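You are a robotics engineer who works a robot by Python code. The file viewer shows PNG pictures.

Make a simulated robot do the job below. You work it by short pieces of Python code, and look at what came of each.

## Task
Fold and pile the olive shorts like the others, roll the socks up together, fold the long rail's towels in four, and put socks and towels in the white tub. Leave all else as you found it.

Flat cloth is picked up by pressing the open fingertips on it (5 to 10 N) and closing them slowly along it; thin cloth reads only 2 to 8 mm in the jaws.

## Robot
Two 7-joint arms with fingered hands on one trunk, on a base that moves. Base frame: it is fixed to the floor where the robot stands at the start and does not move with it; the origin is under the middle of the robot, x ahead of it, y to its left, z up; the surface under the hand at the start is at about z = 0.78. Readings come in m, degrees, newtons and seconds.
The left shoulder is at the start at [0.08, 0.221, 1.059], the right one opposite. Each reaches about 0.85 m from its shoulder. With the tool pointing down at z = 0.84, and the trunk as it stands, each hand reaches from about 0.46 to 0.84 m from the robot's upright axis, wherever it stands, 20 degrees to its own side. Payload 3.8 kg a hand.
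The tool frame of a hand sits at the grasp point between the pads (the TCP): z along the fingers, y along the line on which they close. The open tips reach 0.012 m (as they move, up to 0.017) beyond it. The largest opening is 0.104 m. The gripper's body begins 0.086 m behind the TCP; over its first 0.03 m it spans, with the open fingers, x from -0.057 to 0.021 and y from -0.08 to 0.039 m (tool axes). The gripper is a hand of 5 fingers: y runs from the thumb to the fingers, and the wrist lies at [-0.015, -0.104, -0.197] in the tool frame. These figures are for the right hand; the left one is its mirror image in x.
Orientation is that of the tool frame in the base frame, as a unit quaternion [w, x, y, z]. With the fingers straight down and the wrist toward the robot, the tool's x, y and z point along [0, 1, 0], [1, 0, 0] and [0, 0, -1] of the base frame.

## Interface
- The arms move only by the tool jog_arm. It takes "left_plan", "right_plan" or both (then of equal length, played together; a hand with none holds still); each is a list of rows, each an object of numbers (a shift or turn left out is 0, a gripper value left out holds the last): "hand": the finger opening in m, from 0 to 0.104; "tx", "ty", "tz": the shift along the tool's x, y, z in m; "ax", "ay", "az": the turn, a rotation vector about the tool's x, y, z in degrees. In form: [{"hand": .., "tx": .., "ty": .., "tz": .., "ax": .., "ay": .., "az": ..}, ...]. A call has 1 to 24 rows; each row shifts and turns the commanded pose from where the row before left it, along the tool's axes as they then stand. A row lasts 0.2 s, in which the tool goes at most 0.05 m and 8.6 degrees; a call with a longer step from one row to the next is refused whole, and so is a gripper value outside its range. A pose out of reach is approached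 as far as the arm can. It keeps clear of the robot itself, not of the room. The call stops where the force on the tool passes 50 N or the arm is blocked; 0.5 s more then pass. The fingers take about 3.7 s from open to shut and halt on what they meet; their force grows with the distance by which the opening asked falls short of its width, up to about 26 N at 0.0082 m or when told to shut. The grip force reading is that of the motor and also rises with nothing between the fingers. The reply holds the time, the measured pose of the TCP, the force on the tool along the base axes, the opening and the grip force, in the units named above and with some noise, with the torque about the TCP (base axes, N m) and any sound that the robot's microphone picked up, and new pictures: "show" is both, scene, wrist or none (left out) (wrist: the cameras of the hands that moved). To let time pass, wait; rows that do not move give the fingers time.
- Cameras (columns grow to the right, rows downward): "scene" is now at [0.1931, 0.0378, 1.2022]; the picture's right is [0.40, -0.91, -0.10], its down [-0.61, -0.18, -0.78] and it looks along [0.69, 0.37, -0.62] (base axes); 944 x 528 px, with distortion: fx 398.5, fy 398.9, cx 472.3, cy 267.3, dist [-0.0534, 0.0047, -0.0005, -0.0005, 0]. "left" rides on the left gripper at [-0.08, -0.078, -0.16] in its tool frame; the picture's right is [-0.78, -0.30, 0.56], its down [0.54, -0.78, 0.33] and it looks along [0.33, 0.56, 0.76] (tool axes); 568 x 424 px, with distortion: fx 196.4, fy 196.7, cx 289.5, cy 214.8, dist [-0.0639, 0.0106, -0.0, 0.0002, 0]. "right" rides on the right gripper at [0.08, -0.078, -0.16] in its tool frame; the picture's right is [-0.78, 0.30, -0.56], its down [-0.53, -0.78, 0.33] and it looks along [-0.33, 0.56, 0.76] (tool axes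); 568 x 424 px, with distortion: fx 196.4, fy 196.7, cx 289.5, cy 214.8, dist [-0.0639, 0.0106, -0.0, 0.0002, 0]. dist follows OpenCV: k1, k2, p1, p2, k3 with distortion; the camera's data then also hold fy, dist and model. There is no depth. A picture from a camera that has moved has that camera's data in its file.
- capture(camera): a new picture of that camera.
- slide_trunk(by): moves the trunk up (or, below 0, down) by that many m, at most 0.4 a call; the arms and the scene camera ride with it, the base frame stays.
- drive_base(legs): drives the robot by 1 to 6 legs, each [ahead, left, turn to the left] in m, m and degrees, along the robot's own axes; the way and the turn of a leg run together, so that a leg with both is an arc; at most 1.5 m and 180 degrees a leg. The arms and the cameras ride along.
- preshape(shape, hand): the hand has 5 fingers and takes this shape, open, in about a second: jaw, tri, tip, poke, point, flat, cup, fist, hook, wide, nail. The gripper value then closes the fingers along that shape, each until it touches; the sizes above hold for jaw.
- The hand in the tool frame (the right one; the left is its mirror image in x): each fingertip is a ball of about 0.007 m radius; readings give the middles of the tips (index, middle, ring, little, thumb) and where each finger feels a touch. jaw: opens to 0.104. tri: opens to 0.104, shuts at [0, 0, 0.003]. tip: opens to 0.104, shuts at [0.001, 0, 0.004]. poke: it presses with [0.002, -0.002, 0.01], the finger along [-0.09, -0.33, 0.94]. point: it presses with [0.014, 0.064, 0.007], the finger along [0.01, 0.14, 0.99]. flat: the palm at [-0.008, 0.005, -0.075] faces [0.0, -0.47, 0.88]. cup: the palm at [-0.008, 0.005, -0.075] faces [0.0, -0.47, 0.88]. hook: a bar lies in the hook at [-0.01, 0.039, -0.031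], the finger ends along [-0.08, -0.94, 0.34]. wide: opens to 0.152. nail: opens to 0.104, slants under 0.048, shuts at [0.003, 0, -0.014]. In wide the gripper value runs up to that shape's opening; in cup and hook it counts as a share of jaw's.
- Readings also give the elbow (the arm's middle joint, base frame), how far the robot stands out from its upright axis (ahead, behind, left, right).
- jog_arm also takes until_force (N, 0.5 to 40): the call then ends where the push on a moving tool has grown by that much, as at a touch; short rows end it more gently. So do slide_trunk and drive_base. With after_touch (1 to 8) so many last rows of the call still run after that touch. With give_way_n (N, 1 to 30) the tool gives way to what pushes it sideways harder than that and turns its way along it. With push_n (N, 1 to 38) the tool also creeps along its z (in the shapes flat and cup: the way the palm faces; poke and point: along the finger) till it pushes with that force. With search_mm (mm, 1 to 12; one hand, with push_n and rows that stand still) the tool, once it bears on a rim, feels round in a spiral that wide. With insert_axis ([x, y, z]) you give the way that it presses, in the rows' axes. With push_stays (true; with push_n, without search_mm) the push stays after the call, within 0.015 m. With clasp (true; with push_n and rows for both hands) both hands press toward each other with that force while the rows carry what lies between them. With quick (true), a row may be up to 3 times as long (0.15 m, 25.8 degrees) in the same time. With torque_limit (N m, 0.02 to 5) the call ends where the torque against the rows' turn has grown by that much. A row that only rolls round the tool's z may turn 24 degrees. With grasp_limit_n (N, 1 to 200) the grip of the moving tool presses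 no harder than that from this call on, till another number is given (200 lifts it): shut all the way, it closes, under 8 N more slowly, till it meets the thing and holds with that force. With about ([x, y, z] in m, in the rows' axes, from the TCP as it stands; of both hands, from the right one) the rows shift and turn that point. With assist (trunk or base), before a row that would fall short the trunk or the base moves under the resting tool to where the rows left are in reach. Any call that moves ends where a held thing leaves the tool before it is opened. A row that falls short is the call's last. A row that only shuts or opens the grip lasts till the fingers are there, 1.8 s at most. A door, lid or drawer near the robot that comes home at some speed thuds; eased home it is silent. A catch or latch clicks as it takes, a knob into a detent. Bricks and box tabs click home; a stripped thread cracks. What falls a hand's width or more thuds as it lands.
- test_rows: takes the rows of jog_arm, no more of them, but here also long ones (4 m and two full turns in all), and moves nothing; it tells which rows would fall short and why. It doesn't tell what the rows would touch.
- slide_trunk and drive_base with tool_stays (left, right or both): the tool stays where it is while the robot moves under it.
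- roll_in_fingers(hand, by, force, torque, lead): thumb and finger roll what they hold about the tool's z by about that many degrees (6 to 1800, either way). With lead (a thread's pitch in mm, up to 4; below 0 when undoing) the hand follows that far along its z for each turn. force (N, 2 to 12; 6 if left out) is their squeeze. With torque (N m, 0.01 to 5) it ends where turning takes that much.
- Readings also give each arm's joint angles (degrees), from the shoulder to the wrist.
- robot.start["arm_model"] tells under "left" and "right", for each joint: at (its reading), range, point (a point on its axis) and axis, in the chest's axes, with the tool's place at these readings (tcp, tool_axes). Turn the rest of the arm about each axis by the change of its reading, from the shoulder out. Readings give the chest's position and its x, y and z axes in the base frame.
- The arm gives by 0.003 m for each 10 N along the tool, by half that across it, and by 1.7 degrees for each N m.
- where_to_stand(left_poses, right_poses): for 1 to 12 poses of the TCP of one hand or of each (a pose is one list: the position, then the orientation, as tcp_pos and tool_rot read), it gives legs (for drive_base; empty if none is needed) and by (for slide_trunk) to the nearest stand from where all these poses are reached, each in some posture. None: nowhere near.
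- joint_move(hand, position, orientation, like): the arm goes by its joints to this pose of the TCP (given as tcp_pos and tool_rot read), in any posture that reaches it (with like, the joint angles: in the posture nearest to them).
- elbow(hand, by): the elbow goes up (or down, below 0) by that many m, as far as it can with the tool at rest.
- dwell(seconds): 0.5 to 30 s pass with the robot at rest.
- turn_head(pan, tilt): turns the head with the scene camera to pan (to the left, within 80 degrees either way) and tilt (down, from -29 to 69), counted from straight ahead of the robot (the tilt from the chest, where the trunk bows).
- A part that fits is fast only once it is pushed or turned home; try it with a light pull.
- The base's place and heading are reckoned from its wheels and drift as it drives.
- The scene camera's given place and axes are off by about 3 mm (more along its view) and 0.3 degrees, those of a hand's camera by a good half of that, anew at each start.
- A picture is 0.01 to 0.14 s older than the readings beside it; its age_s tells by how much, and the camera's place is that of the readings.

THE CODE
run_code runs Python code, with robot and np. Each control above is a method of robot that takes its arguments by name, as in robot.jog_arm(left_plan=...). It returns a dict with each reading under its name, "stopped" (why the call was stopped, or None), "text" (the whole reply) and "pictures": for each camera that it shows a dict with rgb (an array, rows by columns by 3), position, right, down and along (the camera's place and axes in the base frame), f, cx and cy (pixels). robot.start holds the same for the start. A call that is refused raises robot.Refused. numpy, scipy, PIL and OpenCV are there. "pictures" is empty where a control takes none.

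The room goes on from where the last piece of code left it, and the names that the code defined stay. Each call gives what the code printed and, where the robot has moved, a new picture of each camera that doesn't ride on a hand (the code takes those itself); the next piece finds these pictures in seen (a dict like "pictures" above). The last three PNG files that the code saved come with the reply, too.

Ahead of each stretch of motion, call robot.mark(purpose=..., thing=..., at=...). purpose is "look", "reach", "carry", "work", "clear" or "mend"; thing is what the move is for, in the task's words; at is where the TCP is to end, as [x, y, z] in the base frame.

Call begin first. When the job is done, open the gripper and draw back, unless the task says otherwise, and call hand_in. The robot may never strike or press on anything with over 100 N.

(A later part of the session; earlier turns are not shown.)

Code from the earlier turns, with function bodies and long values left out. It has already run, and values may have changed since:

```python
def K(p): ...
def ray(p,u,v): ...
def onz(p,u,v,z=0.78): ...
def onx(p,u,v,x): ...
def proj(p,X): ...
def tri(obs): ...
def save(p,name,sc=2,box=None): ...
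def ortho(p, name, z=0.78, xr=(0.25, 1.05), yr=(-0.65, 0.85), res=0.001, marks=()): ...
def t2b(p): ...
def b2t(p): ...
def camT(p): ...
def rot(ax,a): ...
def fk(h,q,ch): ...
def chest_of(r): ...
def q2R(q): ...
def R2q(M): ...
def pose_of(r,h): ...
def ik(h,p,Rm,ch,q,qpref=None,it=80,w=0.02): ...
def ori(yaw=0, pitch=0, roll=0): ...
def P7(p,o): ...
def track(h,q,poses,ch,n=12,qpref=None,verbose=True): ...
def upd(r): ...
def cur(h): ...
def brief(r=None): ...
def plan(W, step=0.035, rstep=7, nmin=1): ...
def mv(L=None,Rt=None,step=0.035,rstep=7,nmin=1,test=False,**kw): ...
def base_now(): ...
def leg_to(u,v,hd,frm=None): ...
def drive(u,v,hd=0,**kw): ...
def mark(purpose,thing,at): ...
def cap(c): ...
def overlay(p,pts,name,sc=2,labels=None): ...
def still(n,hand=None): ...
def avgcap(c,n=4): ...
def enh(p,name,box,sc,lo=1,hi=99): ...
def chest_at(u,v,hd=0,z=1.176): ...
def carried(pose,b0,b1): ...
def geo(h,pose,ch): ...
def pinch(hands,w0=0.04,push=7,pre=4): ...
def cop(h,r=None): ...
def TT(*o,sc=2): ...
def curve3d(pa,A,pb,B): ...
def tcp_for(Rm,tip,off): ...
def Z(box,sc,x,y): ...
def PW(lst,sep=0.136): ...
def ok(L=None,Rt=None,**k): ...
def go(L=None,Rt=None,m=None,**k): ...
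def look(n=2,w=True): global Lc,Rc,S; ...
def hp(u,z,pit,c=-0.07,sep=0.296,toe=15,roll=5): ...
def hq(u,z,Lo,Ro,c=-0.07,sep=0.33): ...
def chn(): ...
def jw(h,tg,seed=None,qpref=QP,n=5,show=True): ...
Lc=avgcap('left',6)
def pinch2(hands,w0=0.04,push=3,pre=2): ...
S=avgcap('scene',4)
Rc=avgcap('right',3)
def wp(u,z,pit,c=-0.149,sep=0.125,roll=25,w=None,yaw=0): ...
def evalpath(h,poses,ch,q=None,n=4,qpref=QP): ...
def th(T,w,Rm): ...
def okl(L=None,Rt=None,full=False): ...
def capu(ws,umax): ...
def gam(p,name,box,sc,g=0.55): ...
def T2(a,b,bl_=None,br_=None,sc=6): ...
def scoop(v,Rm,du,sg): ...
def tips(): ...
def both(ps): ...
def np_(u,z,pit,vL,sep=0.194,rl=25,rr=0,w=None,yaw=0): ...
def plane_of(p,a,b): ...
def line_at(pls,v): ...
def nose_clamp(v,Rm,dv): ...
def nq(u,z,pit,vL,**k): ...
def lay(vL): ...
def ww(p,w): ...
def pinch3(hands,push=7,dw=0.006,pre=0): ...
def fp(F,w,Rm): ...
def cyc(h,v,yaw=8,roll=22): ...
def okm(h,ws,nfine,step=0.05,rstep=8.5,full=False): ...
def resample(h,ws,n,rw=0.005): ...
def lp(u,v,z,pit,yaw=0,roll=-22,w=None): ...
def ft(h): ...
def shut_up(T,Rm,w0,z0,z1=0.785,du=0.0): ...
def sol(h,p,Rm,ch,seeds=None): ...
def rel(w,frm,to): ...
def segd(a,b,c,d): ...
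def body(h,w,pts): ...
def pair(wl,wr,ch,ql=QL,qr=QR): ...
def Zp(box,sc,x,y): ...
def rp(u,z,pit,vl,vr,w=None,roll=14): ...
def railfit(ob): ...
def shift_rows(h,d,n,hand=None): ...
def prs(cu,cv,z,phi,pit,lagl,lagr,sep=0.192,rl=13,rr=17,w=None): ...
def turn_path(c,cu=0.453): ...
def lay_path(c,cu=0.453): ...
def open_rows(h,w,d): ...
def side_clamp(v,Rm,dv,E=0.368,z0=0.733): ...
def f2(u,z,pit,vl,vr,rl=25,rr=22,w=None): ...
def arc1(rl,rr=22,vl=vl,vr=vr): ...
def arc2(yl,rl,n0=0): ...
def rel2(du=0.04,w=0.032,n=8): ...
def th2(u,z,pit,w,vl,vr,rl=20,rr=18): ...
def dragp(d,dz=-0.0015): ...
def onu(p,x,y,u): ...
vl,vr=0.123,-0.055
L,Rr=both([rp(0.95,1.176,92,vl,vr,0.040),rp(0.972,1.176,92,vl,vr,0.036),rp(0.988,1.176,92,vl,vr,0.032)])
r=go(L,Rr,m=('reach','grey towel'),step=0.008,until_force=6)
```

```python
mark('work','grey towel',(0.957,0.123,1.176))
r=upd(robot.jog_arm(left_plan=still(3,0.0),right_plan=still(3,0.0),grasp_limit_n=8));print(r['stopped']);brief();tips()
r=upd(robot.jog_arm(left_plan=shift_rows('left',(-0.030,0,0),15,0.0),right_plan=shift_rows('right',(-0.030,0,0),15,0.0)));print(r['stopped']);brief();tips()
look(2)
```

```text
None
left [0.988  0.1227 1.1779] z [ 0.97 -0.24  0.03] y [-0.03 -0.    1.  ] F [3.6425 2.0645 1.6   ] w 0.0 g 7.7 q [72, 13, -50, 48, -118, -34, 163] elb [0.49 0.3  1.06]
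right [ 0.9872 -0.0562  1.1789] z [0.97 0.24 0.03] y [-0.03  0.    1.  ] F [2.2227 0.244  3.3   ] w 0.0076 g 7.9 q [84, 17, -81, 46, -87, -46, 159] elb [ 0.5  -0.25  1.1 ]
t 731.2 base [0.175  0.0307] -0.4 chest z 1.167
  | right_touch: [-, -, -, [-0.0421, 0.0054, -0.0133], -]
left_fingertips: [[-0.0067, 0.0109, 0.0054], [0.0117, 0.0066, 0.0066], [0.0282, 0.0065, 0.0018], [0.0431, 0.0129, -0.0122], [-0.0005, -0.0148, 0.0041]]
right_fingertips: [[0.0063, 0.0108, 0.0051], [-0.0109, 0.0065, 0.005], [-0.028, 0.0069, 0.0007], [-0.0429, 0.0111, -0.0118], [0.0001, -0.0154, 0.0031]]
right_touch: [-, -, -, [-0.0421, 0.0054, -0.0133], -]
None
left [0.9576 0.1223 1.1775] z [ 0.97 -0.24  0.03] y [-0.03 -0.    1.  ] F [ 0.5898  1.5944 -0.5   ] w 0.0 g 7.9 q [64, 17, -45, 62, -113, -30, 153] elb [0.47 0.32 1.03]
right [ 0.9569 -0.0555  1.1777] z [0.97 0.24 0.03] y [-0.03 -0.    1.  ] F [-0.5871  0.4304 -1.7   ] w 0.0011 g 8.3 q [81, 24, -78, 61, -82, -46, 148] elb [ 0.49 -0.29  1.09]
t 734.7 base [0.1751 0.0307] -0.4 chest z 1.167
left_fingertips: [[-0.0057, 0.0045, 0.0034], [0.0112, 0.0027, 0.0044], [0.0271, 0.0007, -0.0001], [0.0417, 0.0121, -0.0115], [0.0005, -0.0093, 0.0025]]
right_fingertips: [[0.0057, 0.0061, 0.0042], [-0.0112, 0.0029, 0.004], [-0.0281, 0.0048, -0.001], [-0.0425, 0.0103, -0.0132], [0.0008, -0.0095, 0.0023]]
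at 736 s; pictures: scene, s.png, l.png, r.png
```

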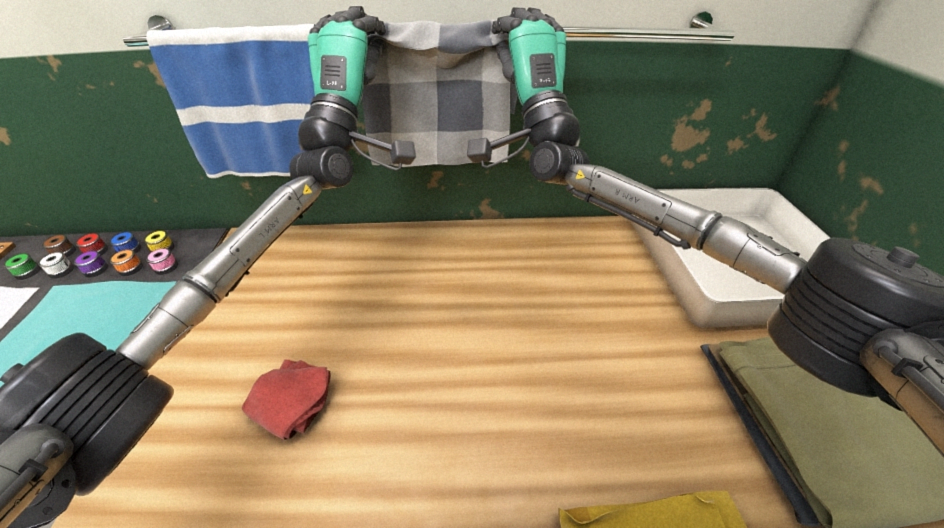

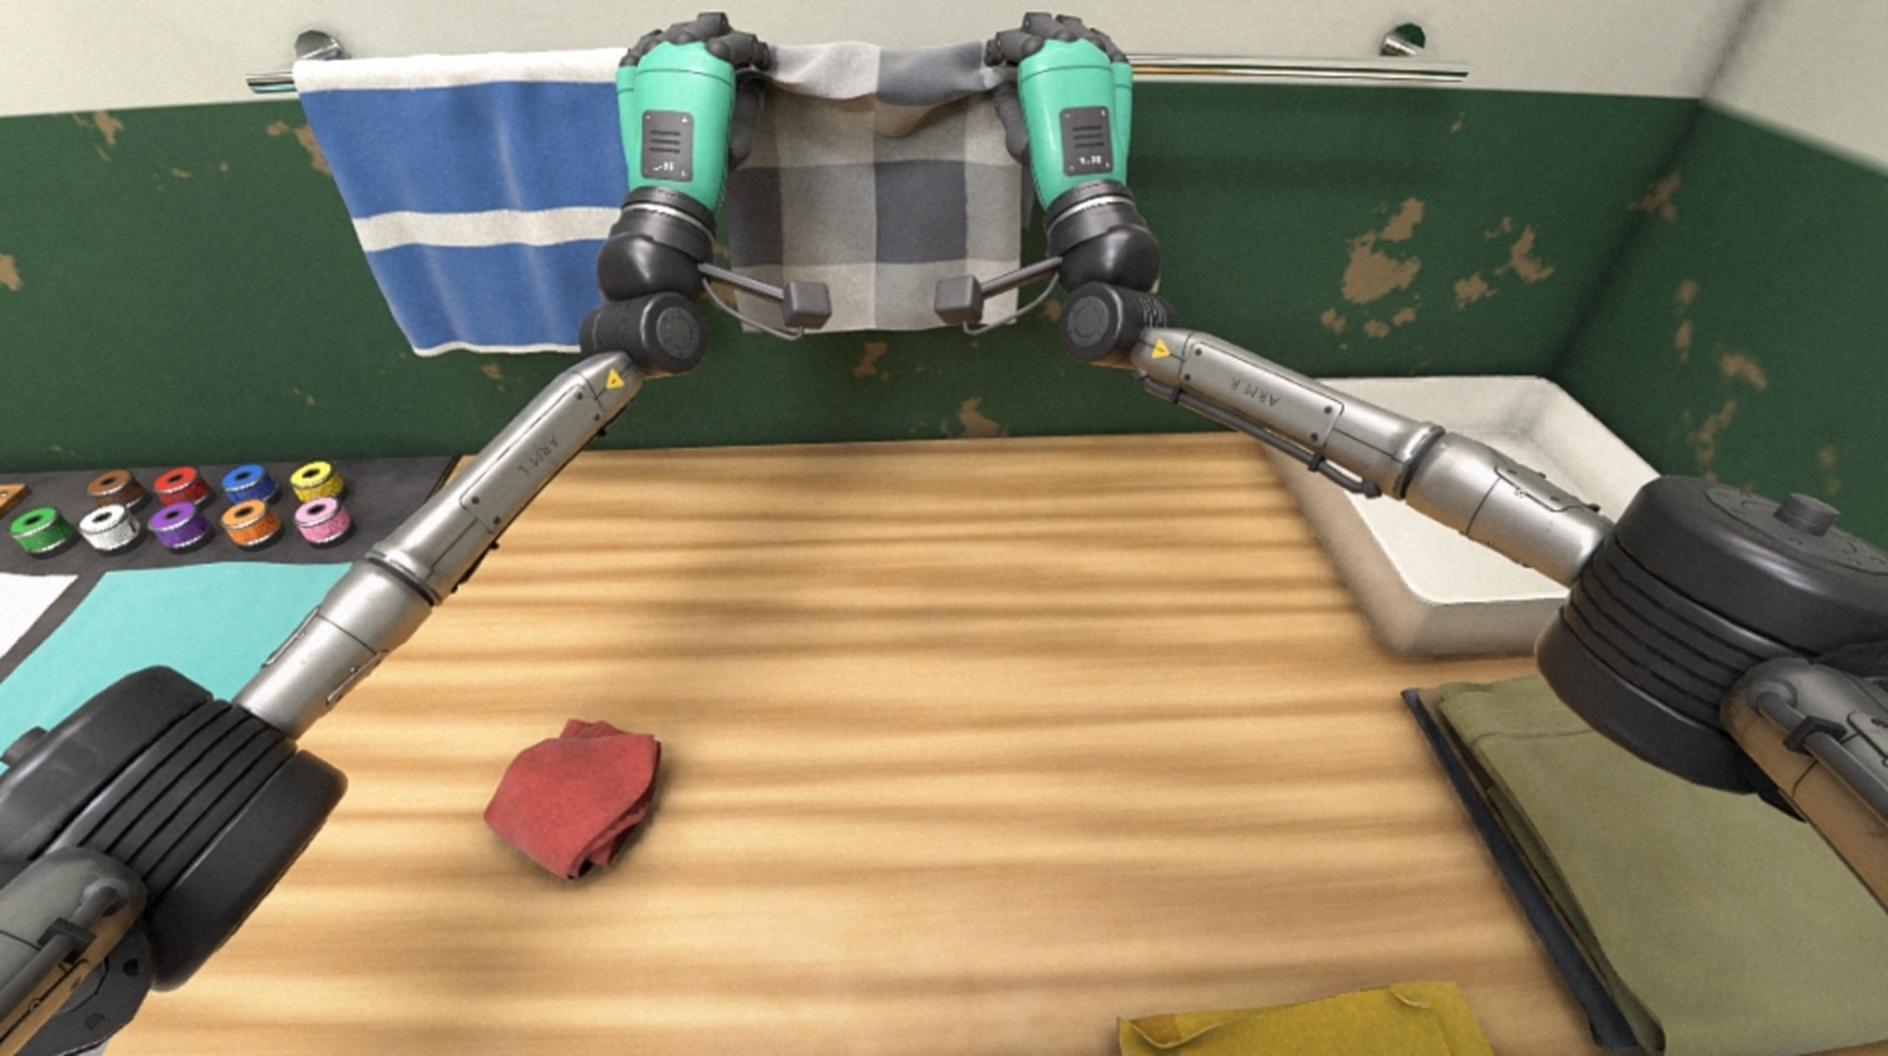

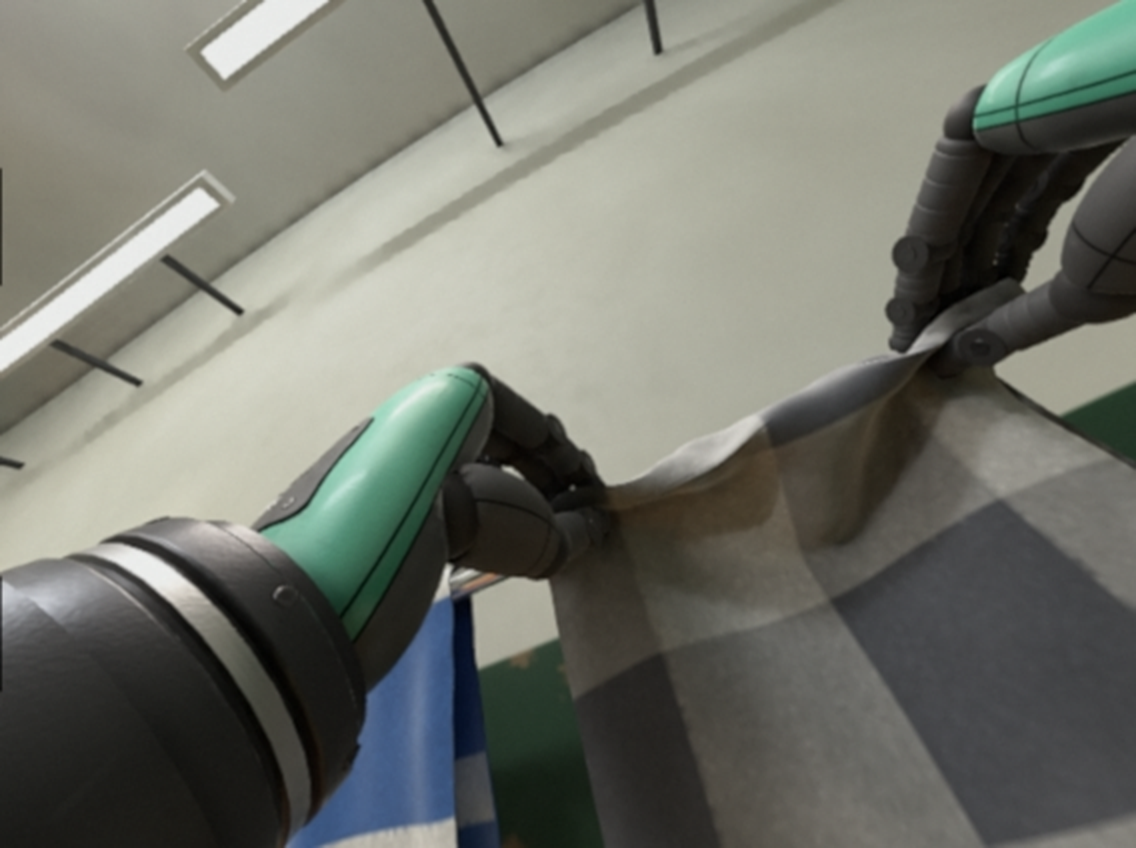

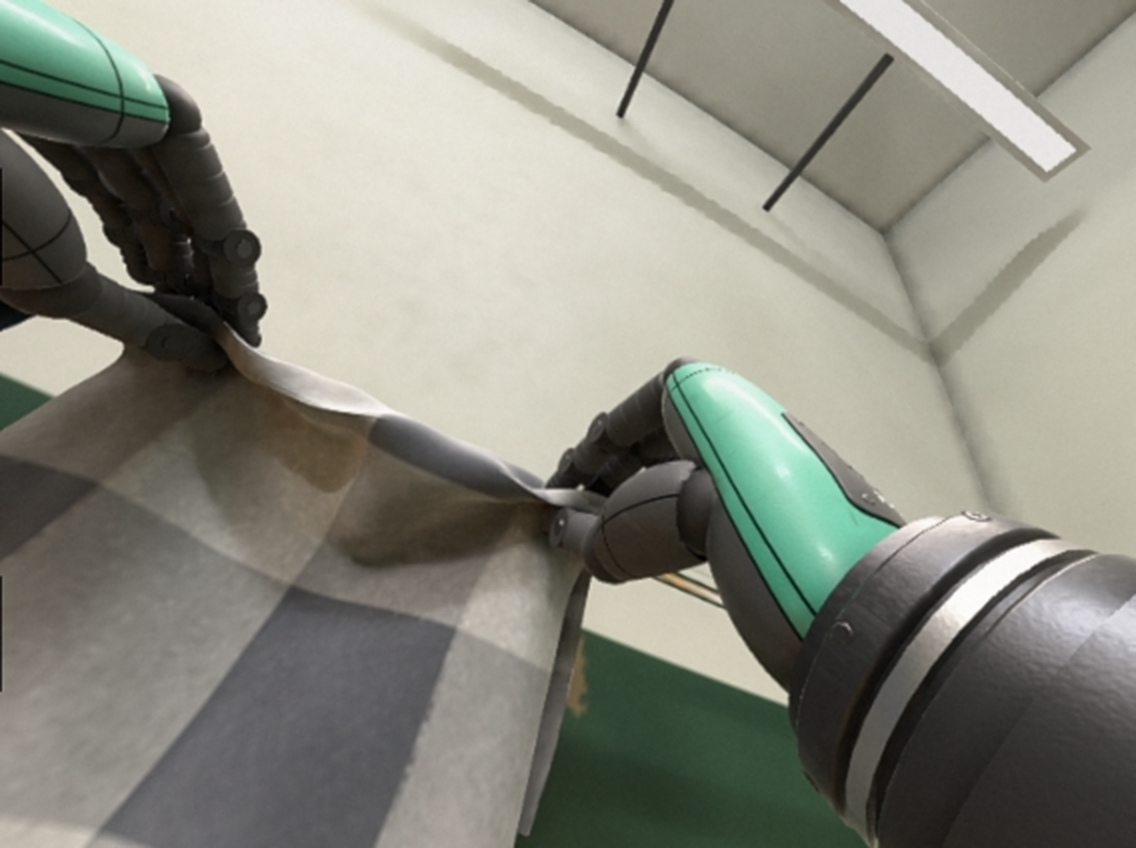

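```python
for x,y,z in [(572,880,0.79),(487,818,0.80),(530,748,0.815),(572,722,0.79),(660,742,0.80),(655,815,0.79),(610,865,0.785)]: print(onz(S,x/2,y/2,z))
L,Rr=both([rp(0.955,1.179,91,vl+0.002,vr-0.002,0),rp(0.935,1.195,83,vl+0.004,vr-0.004,0),rp(0.90,1.205,74,vl+0.005,vr-0.005,0)])
r=go(L,Rr,m=('carry','grey towel'),step=0.01,rstep=3,grasp_limit_n=18)
tips();look(2)
```

```text
[0.5613 0.2523 0.79  ]
[0.6024 0.319  0.8   ]
[0.6478 0.2982 0.815 ]
[0.687  0.2869 0.79  ]
[0.6595 0.2113 0.8   ]
[0.6063 0.2067 0.79  ]
[0.5733 0.2315 0.785 ]
left [0.8987 0.128  1.2053] z [ 0.93 -0.24 -0.26] y [0.27 0.   0.96] F [ 0.6386  1.1499 -0.7   ] w 0.0 g 18.2 q [60, 28, -39, 93, -30, -27, 75] elb [0.45 0.37 1.02]
right [ 0.8996 -0.0599  1.2048] z [ 0.93  0.25 -0.26] y [ 0.27 -0.    0.96] F [-0.5524  0.5242 -1.5   ] w 0.0 g 17.9 q [84, 39, -74, 92, -35, -39, 109] elb [ 0.46 -0.36  1.12]
t 738.7 base [0.1749 0.0307] -0.4 chest z 1.1666
left_fingertips: [[-0.0049, 0.0053, 0.0039], [0.0112, 0.0027, 0.0044], [0.0274, -0.0015, -0.0007], [0.0422, 0.0075, -0.0117], [-0.0004, -0.0082, 0.0033]]
right_fingertips: [[0.0068, 0.0048, 0.0042], [-0.0088, 0.0009, 0.0053], [-0.0272, 0.0028, -0.0005], [-0.0425, 0.0103, -0.0132], [0.0009, -0.01, 0.0032]]
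at 740 s; pictures: scene, s.png, l.png, r.png
```

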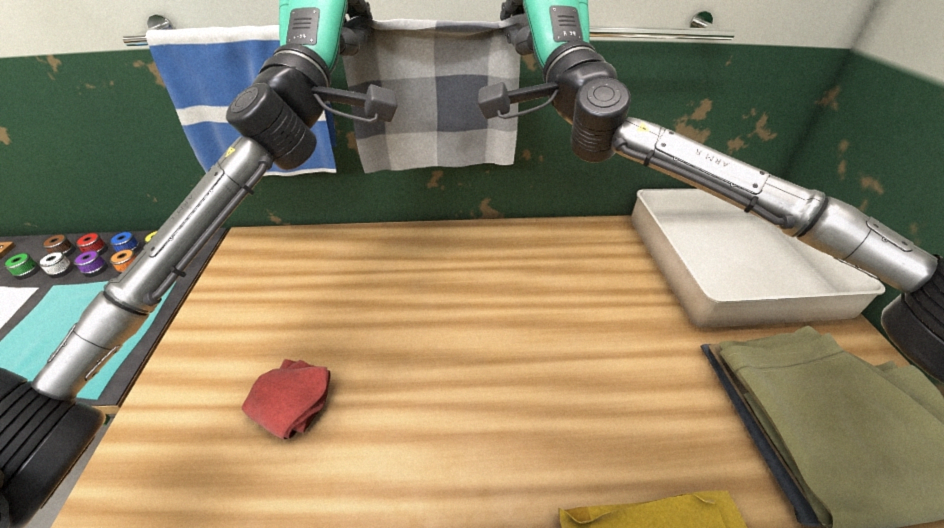

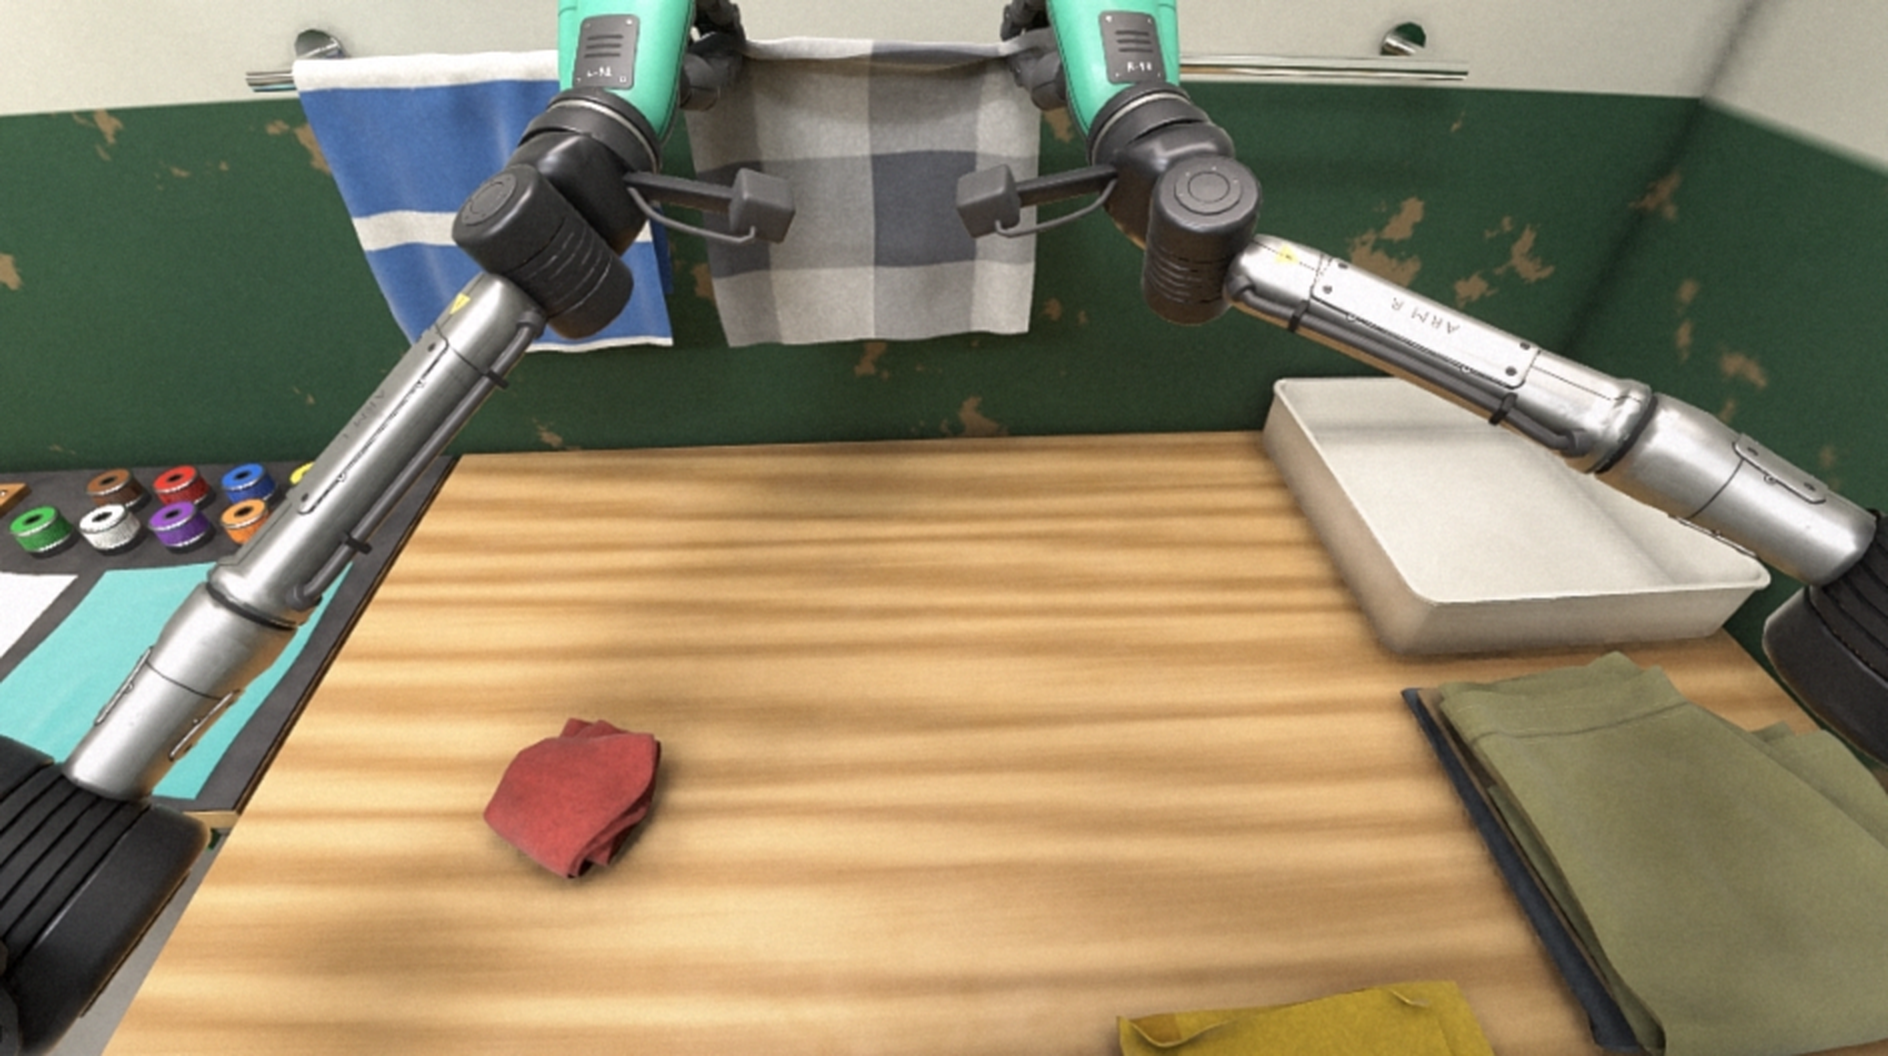

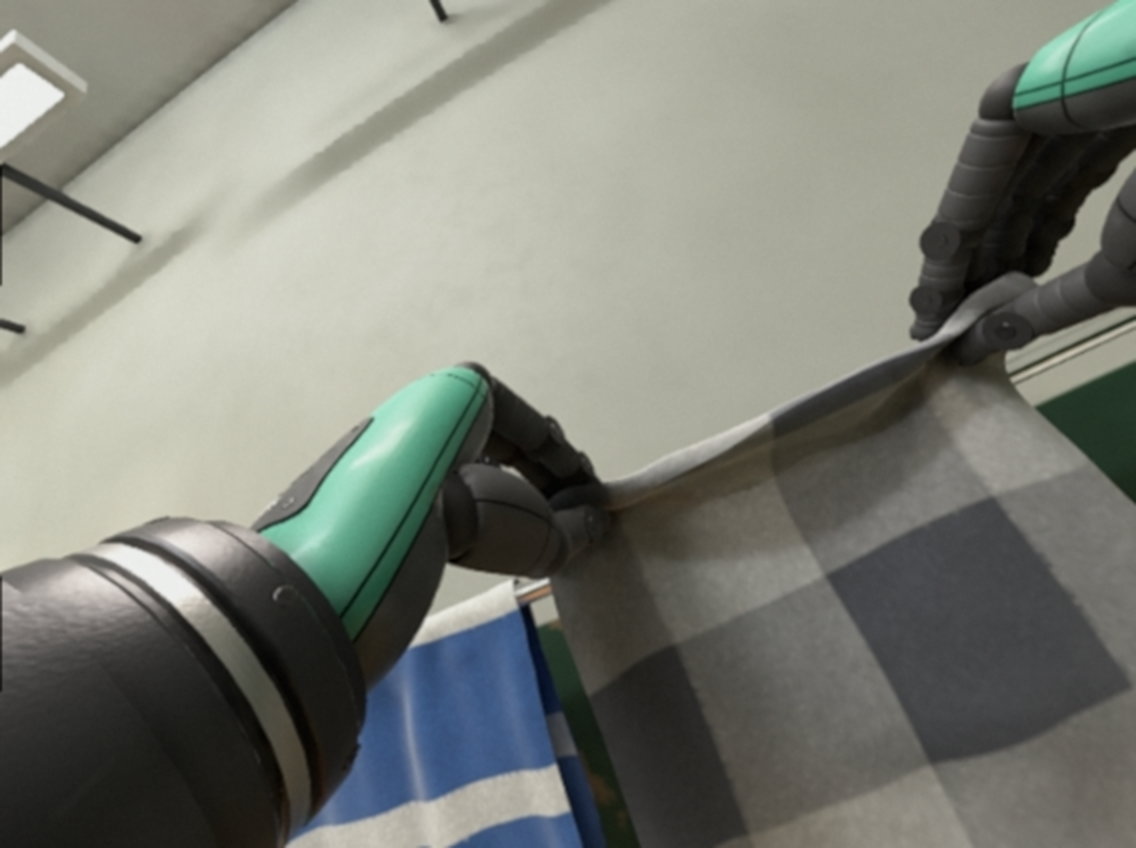

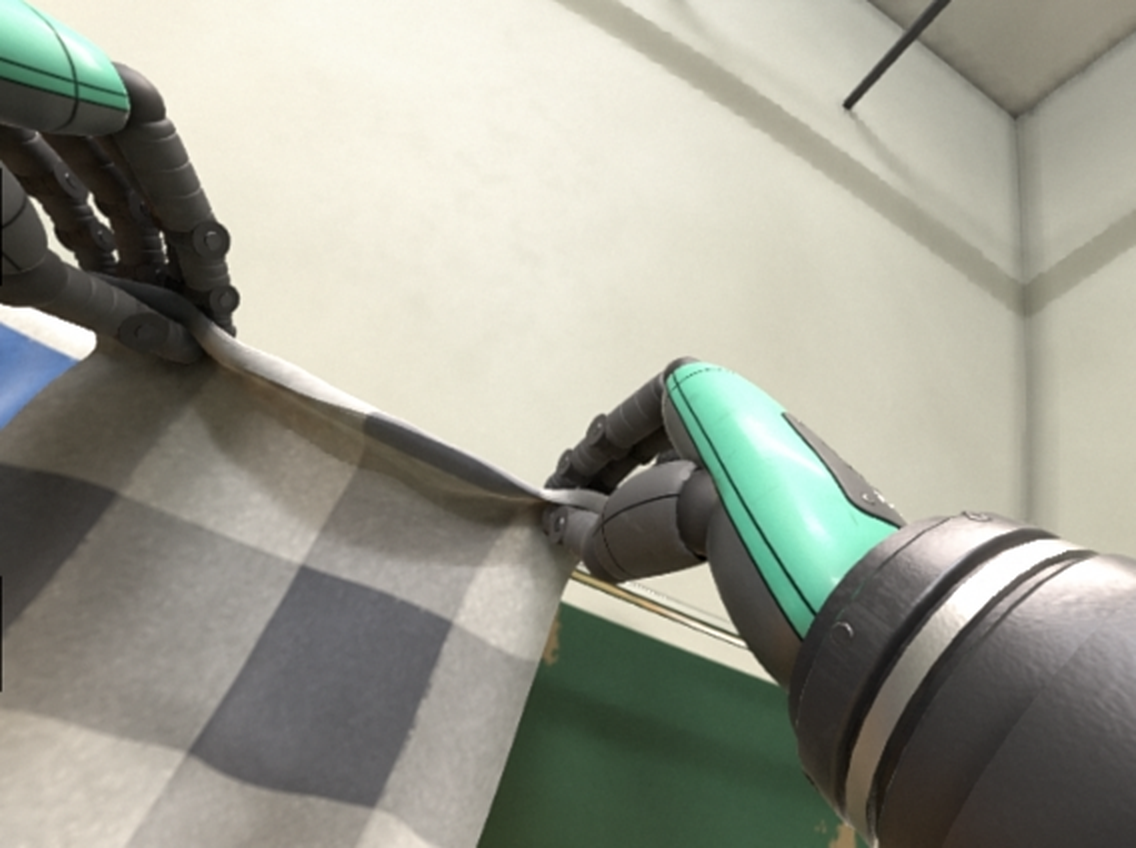

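```python
c=0.03
b=base_now();B2=(-0.10,c+0.19,-15);Bm=(0.0,b[1]+0.01,b[2])
mark('carry','grey towel',(0.62,0.12,1.2))
r=upd(robot.drive_base(legs=[leg_to(*Bm),leg_to(*B2,frm=Bm)]));print(r['stopped']);brief()
look(3)
```

```text
None
left [0.628  0.1284 1.2054] z [ 0.84 -0.47 -0.26] y [ 0.26 -0.07  0.96] F [ 0.8018  1.3028 -0.7   ] w 0.0 g 18.2 q [60, 28, -39, 93, -29, -27, 75] elb [0.26 0.48 1.02]
right [ 0.5809 -0.0528  1.2053] z [ 0.97  0.   -0.26] y [ 0.26 -0.07  0.96] F [-0.5768  0.7465 -1.    ] w 0.0 g 17.6 q [84, 39, -74, 92, -35, -39, 109] elb [ 0.08 -0.23  1.12]
t 743.5 base [-0.0942  0.2184] -15.1 chest z 1.1668
at 745 s; pictures: scene, s.png, l.png, r.png
```

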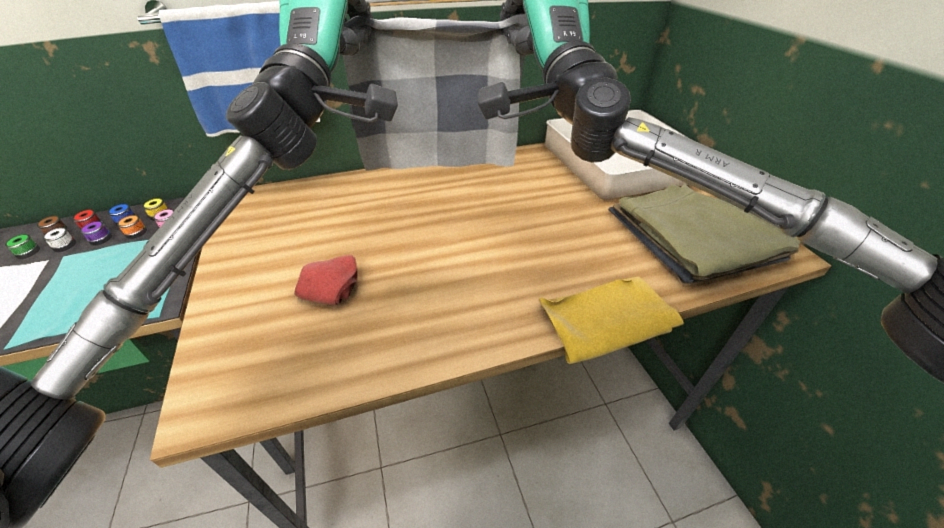

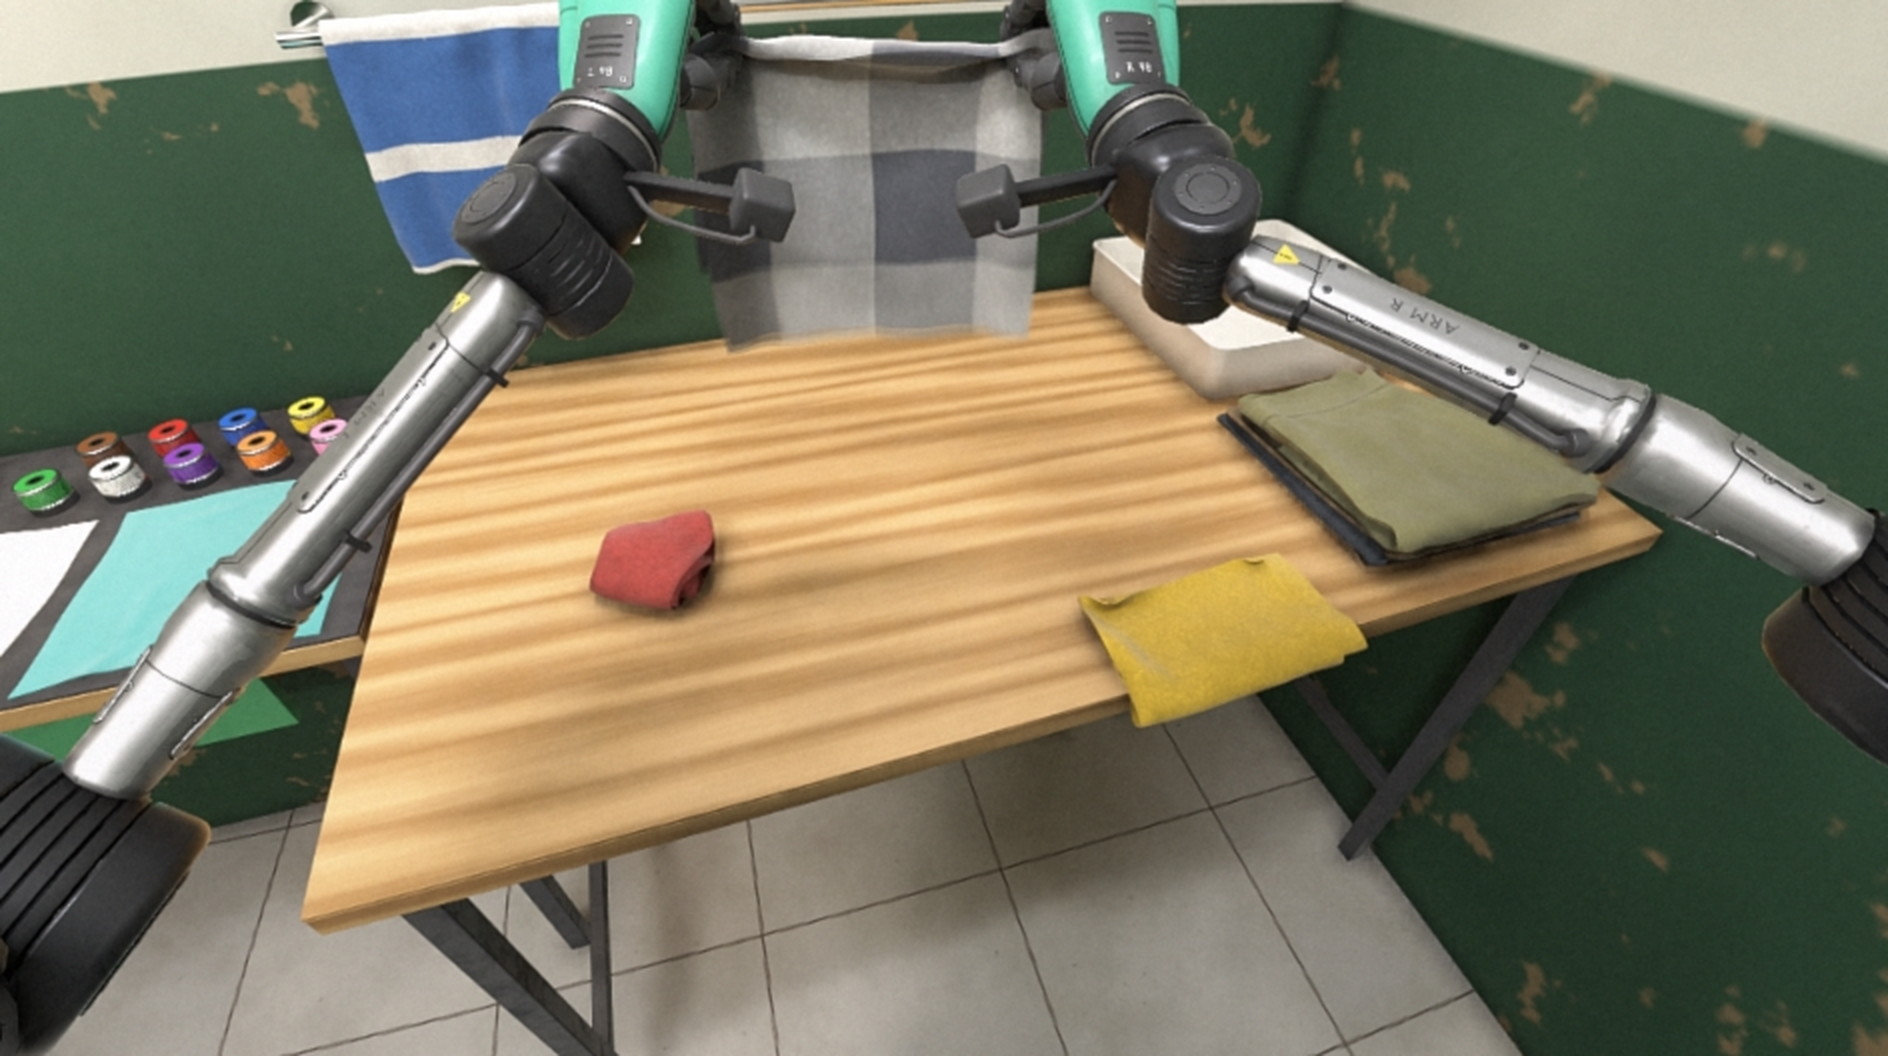

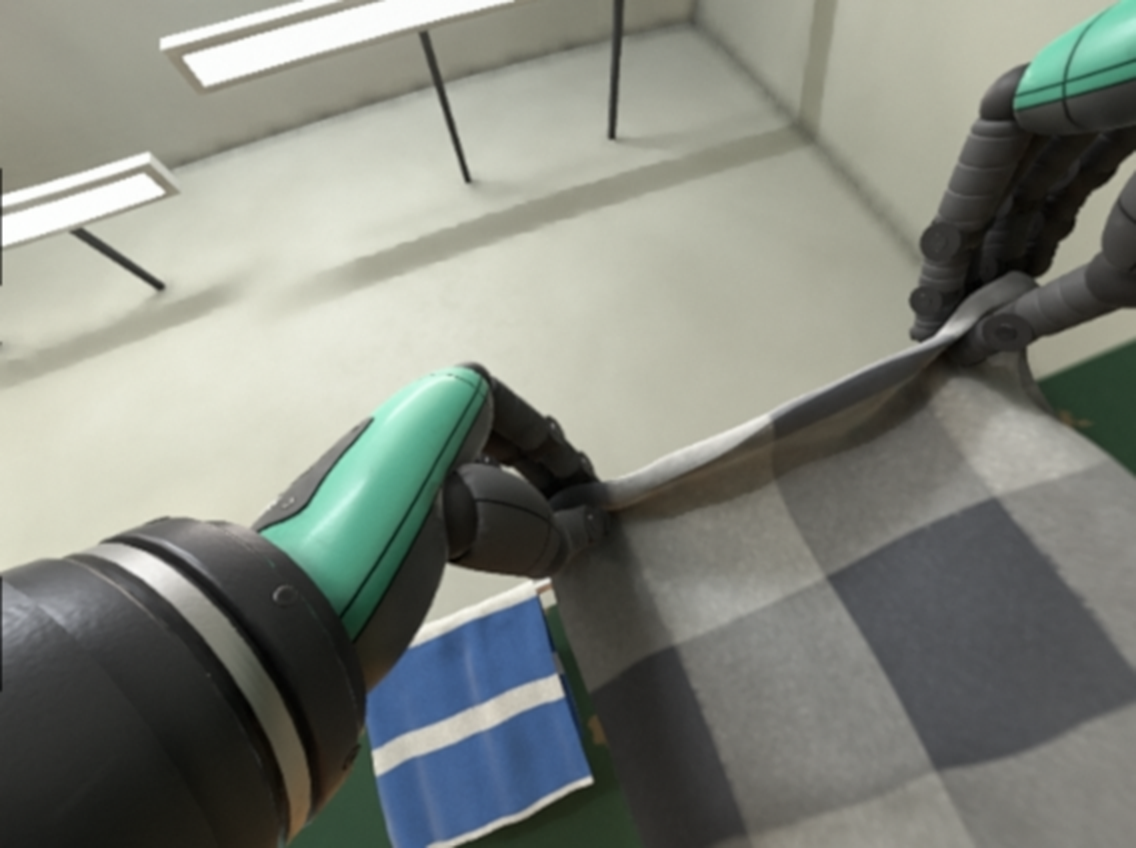

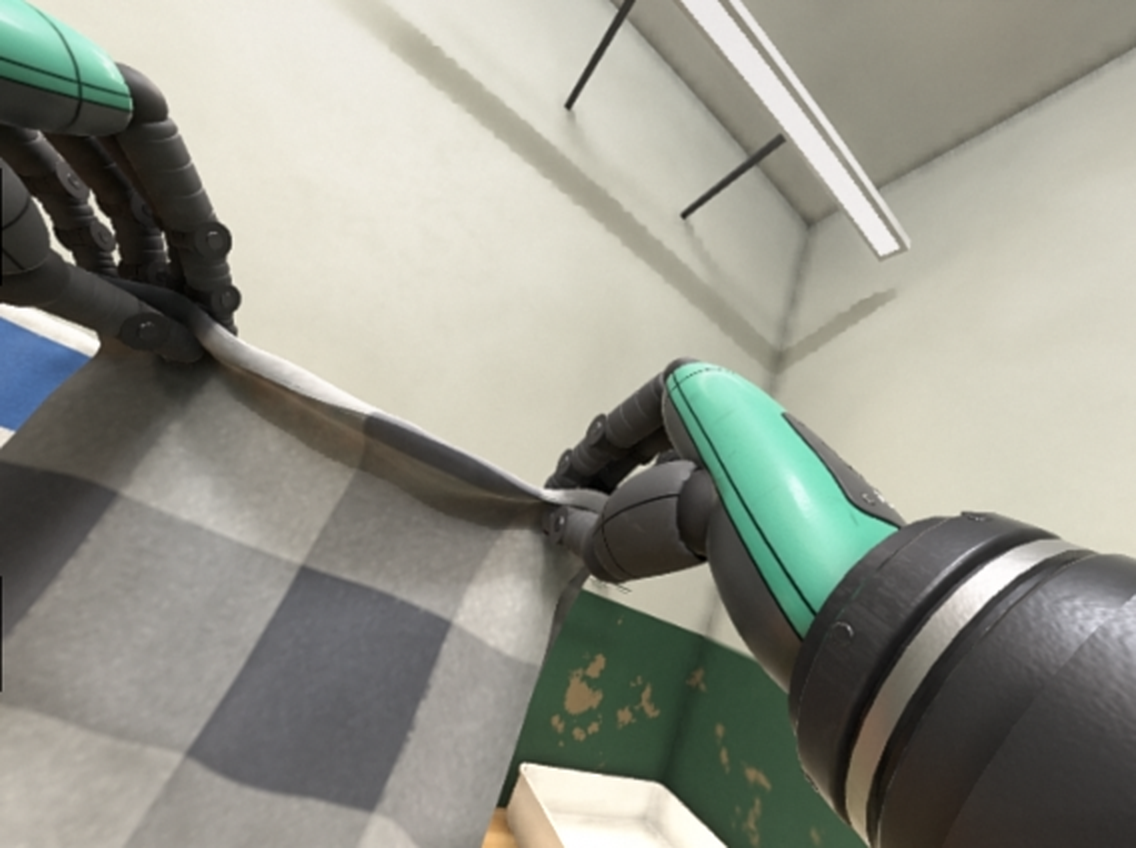

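```python
print(onz(S,302/2,918/2,0.778),onz(S,700/2,808/2,0.778),onz(S,1100/2,703/2,0.778),onz(S,1660/2,533/2,0.778))
print(onz(S,672/2,610/2,0.785),onz(S,590/2,588/2,0.795),onz(S,1135/2,726/2,0.78),onz(S,1080/2,598/2,0.80))
def turn_path(c,cu=0.453,sep=0.188):
    return both([prs(0.56,c-0.055,1.17,-30,62,3,6,sep,rl=14,rr=15),prs(0.50,c-0.075,1.12,-55,52,9,15,sep),prs(cu+0.008,c-0.10,1.07,-78,45,15,25,sep),prs(cu,c-0.125,1.025,-90,42,18,30,sep)])
def lay_path(c,cu=0.453,sep=0.188):
    return both([prs(cu,c-0.11,1.0,-90,42,18,30,sep),prs(cu,c-0.04,0.935,-90,40,18,30,sep),prs(cu,c+0.04,0.86,-90,35,18,30,sep),prs(cu,c+0.085,0.818,-90,31,18,30,sep),prs(cu,c+0.105,0.799,-90,28,18,30,sep)])
c=0.045;cu=0.44
L,Rr=turn_path(c,cu)
r=go(L,Rr,m=('carry','grey towel'),step=0.025,rstep=5)
look(3)
```

```text
[0.3635 0.5119 0.778 ] [0.3687 0.2501 0.778 ] [ 0.3645 -0.0642  0.778 ] [ 0.3697 -0.72    0.778 ]
[0.565  0.2542 0.785 ] [0.6042 0.3213 0.795 ] [ 0.3349 -0.0796  0.78  ] [ 0.4568 -0.087   0.8   ]
left [ 0.5345 -0.0807  1.0244] z [-0.01 -0.69 -0.72] y [ 0.23 -0.71  0.67] F [ 0.0244 -0.2223  0.    ] w 0.0 g 18.4 q [103, 5, -123, 43, 34, 35, 85] elb [0.29 0.35 1.18]
right [ 0.3458 -0.0812  1.0246] z [ 0.57 -0.41 -0.71] y [ 0.37 -0.64  0.67] F [ 0.6912 -0.1491 -0.6   ] w 0.0 g 18.5 q [63, 43, -71, 132, -17, -115, 94] elb [ 0.04 -0.23  1.04]
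t 750.7 base [-0.094   0.2182] -15.1 chest z 1.1664
at 752 s; pictures: scene, s.png, l.png, r.png
```

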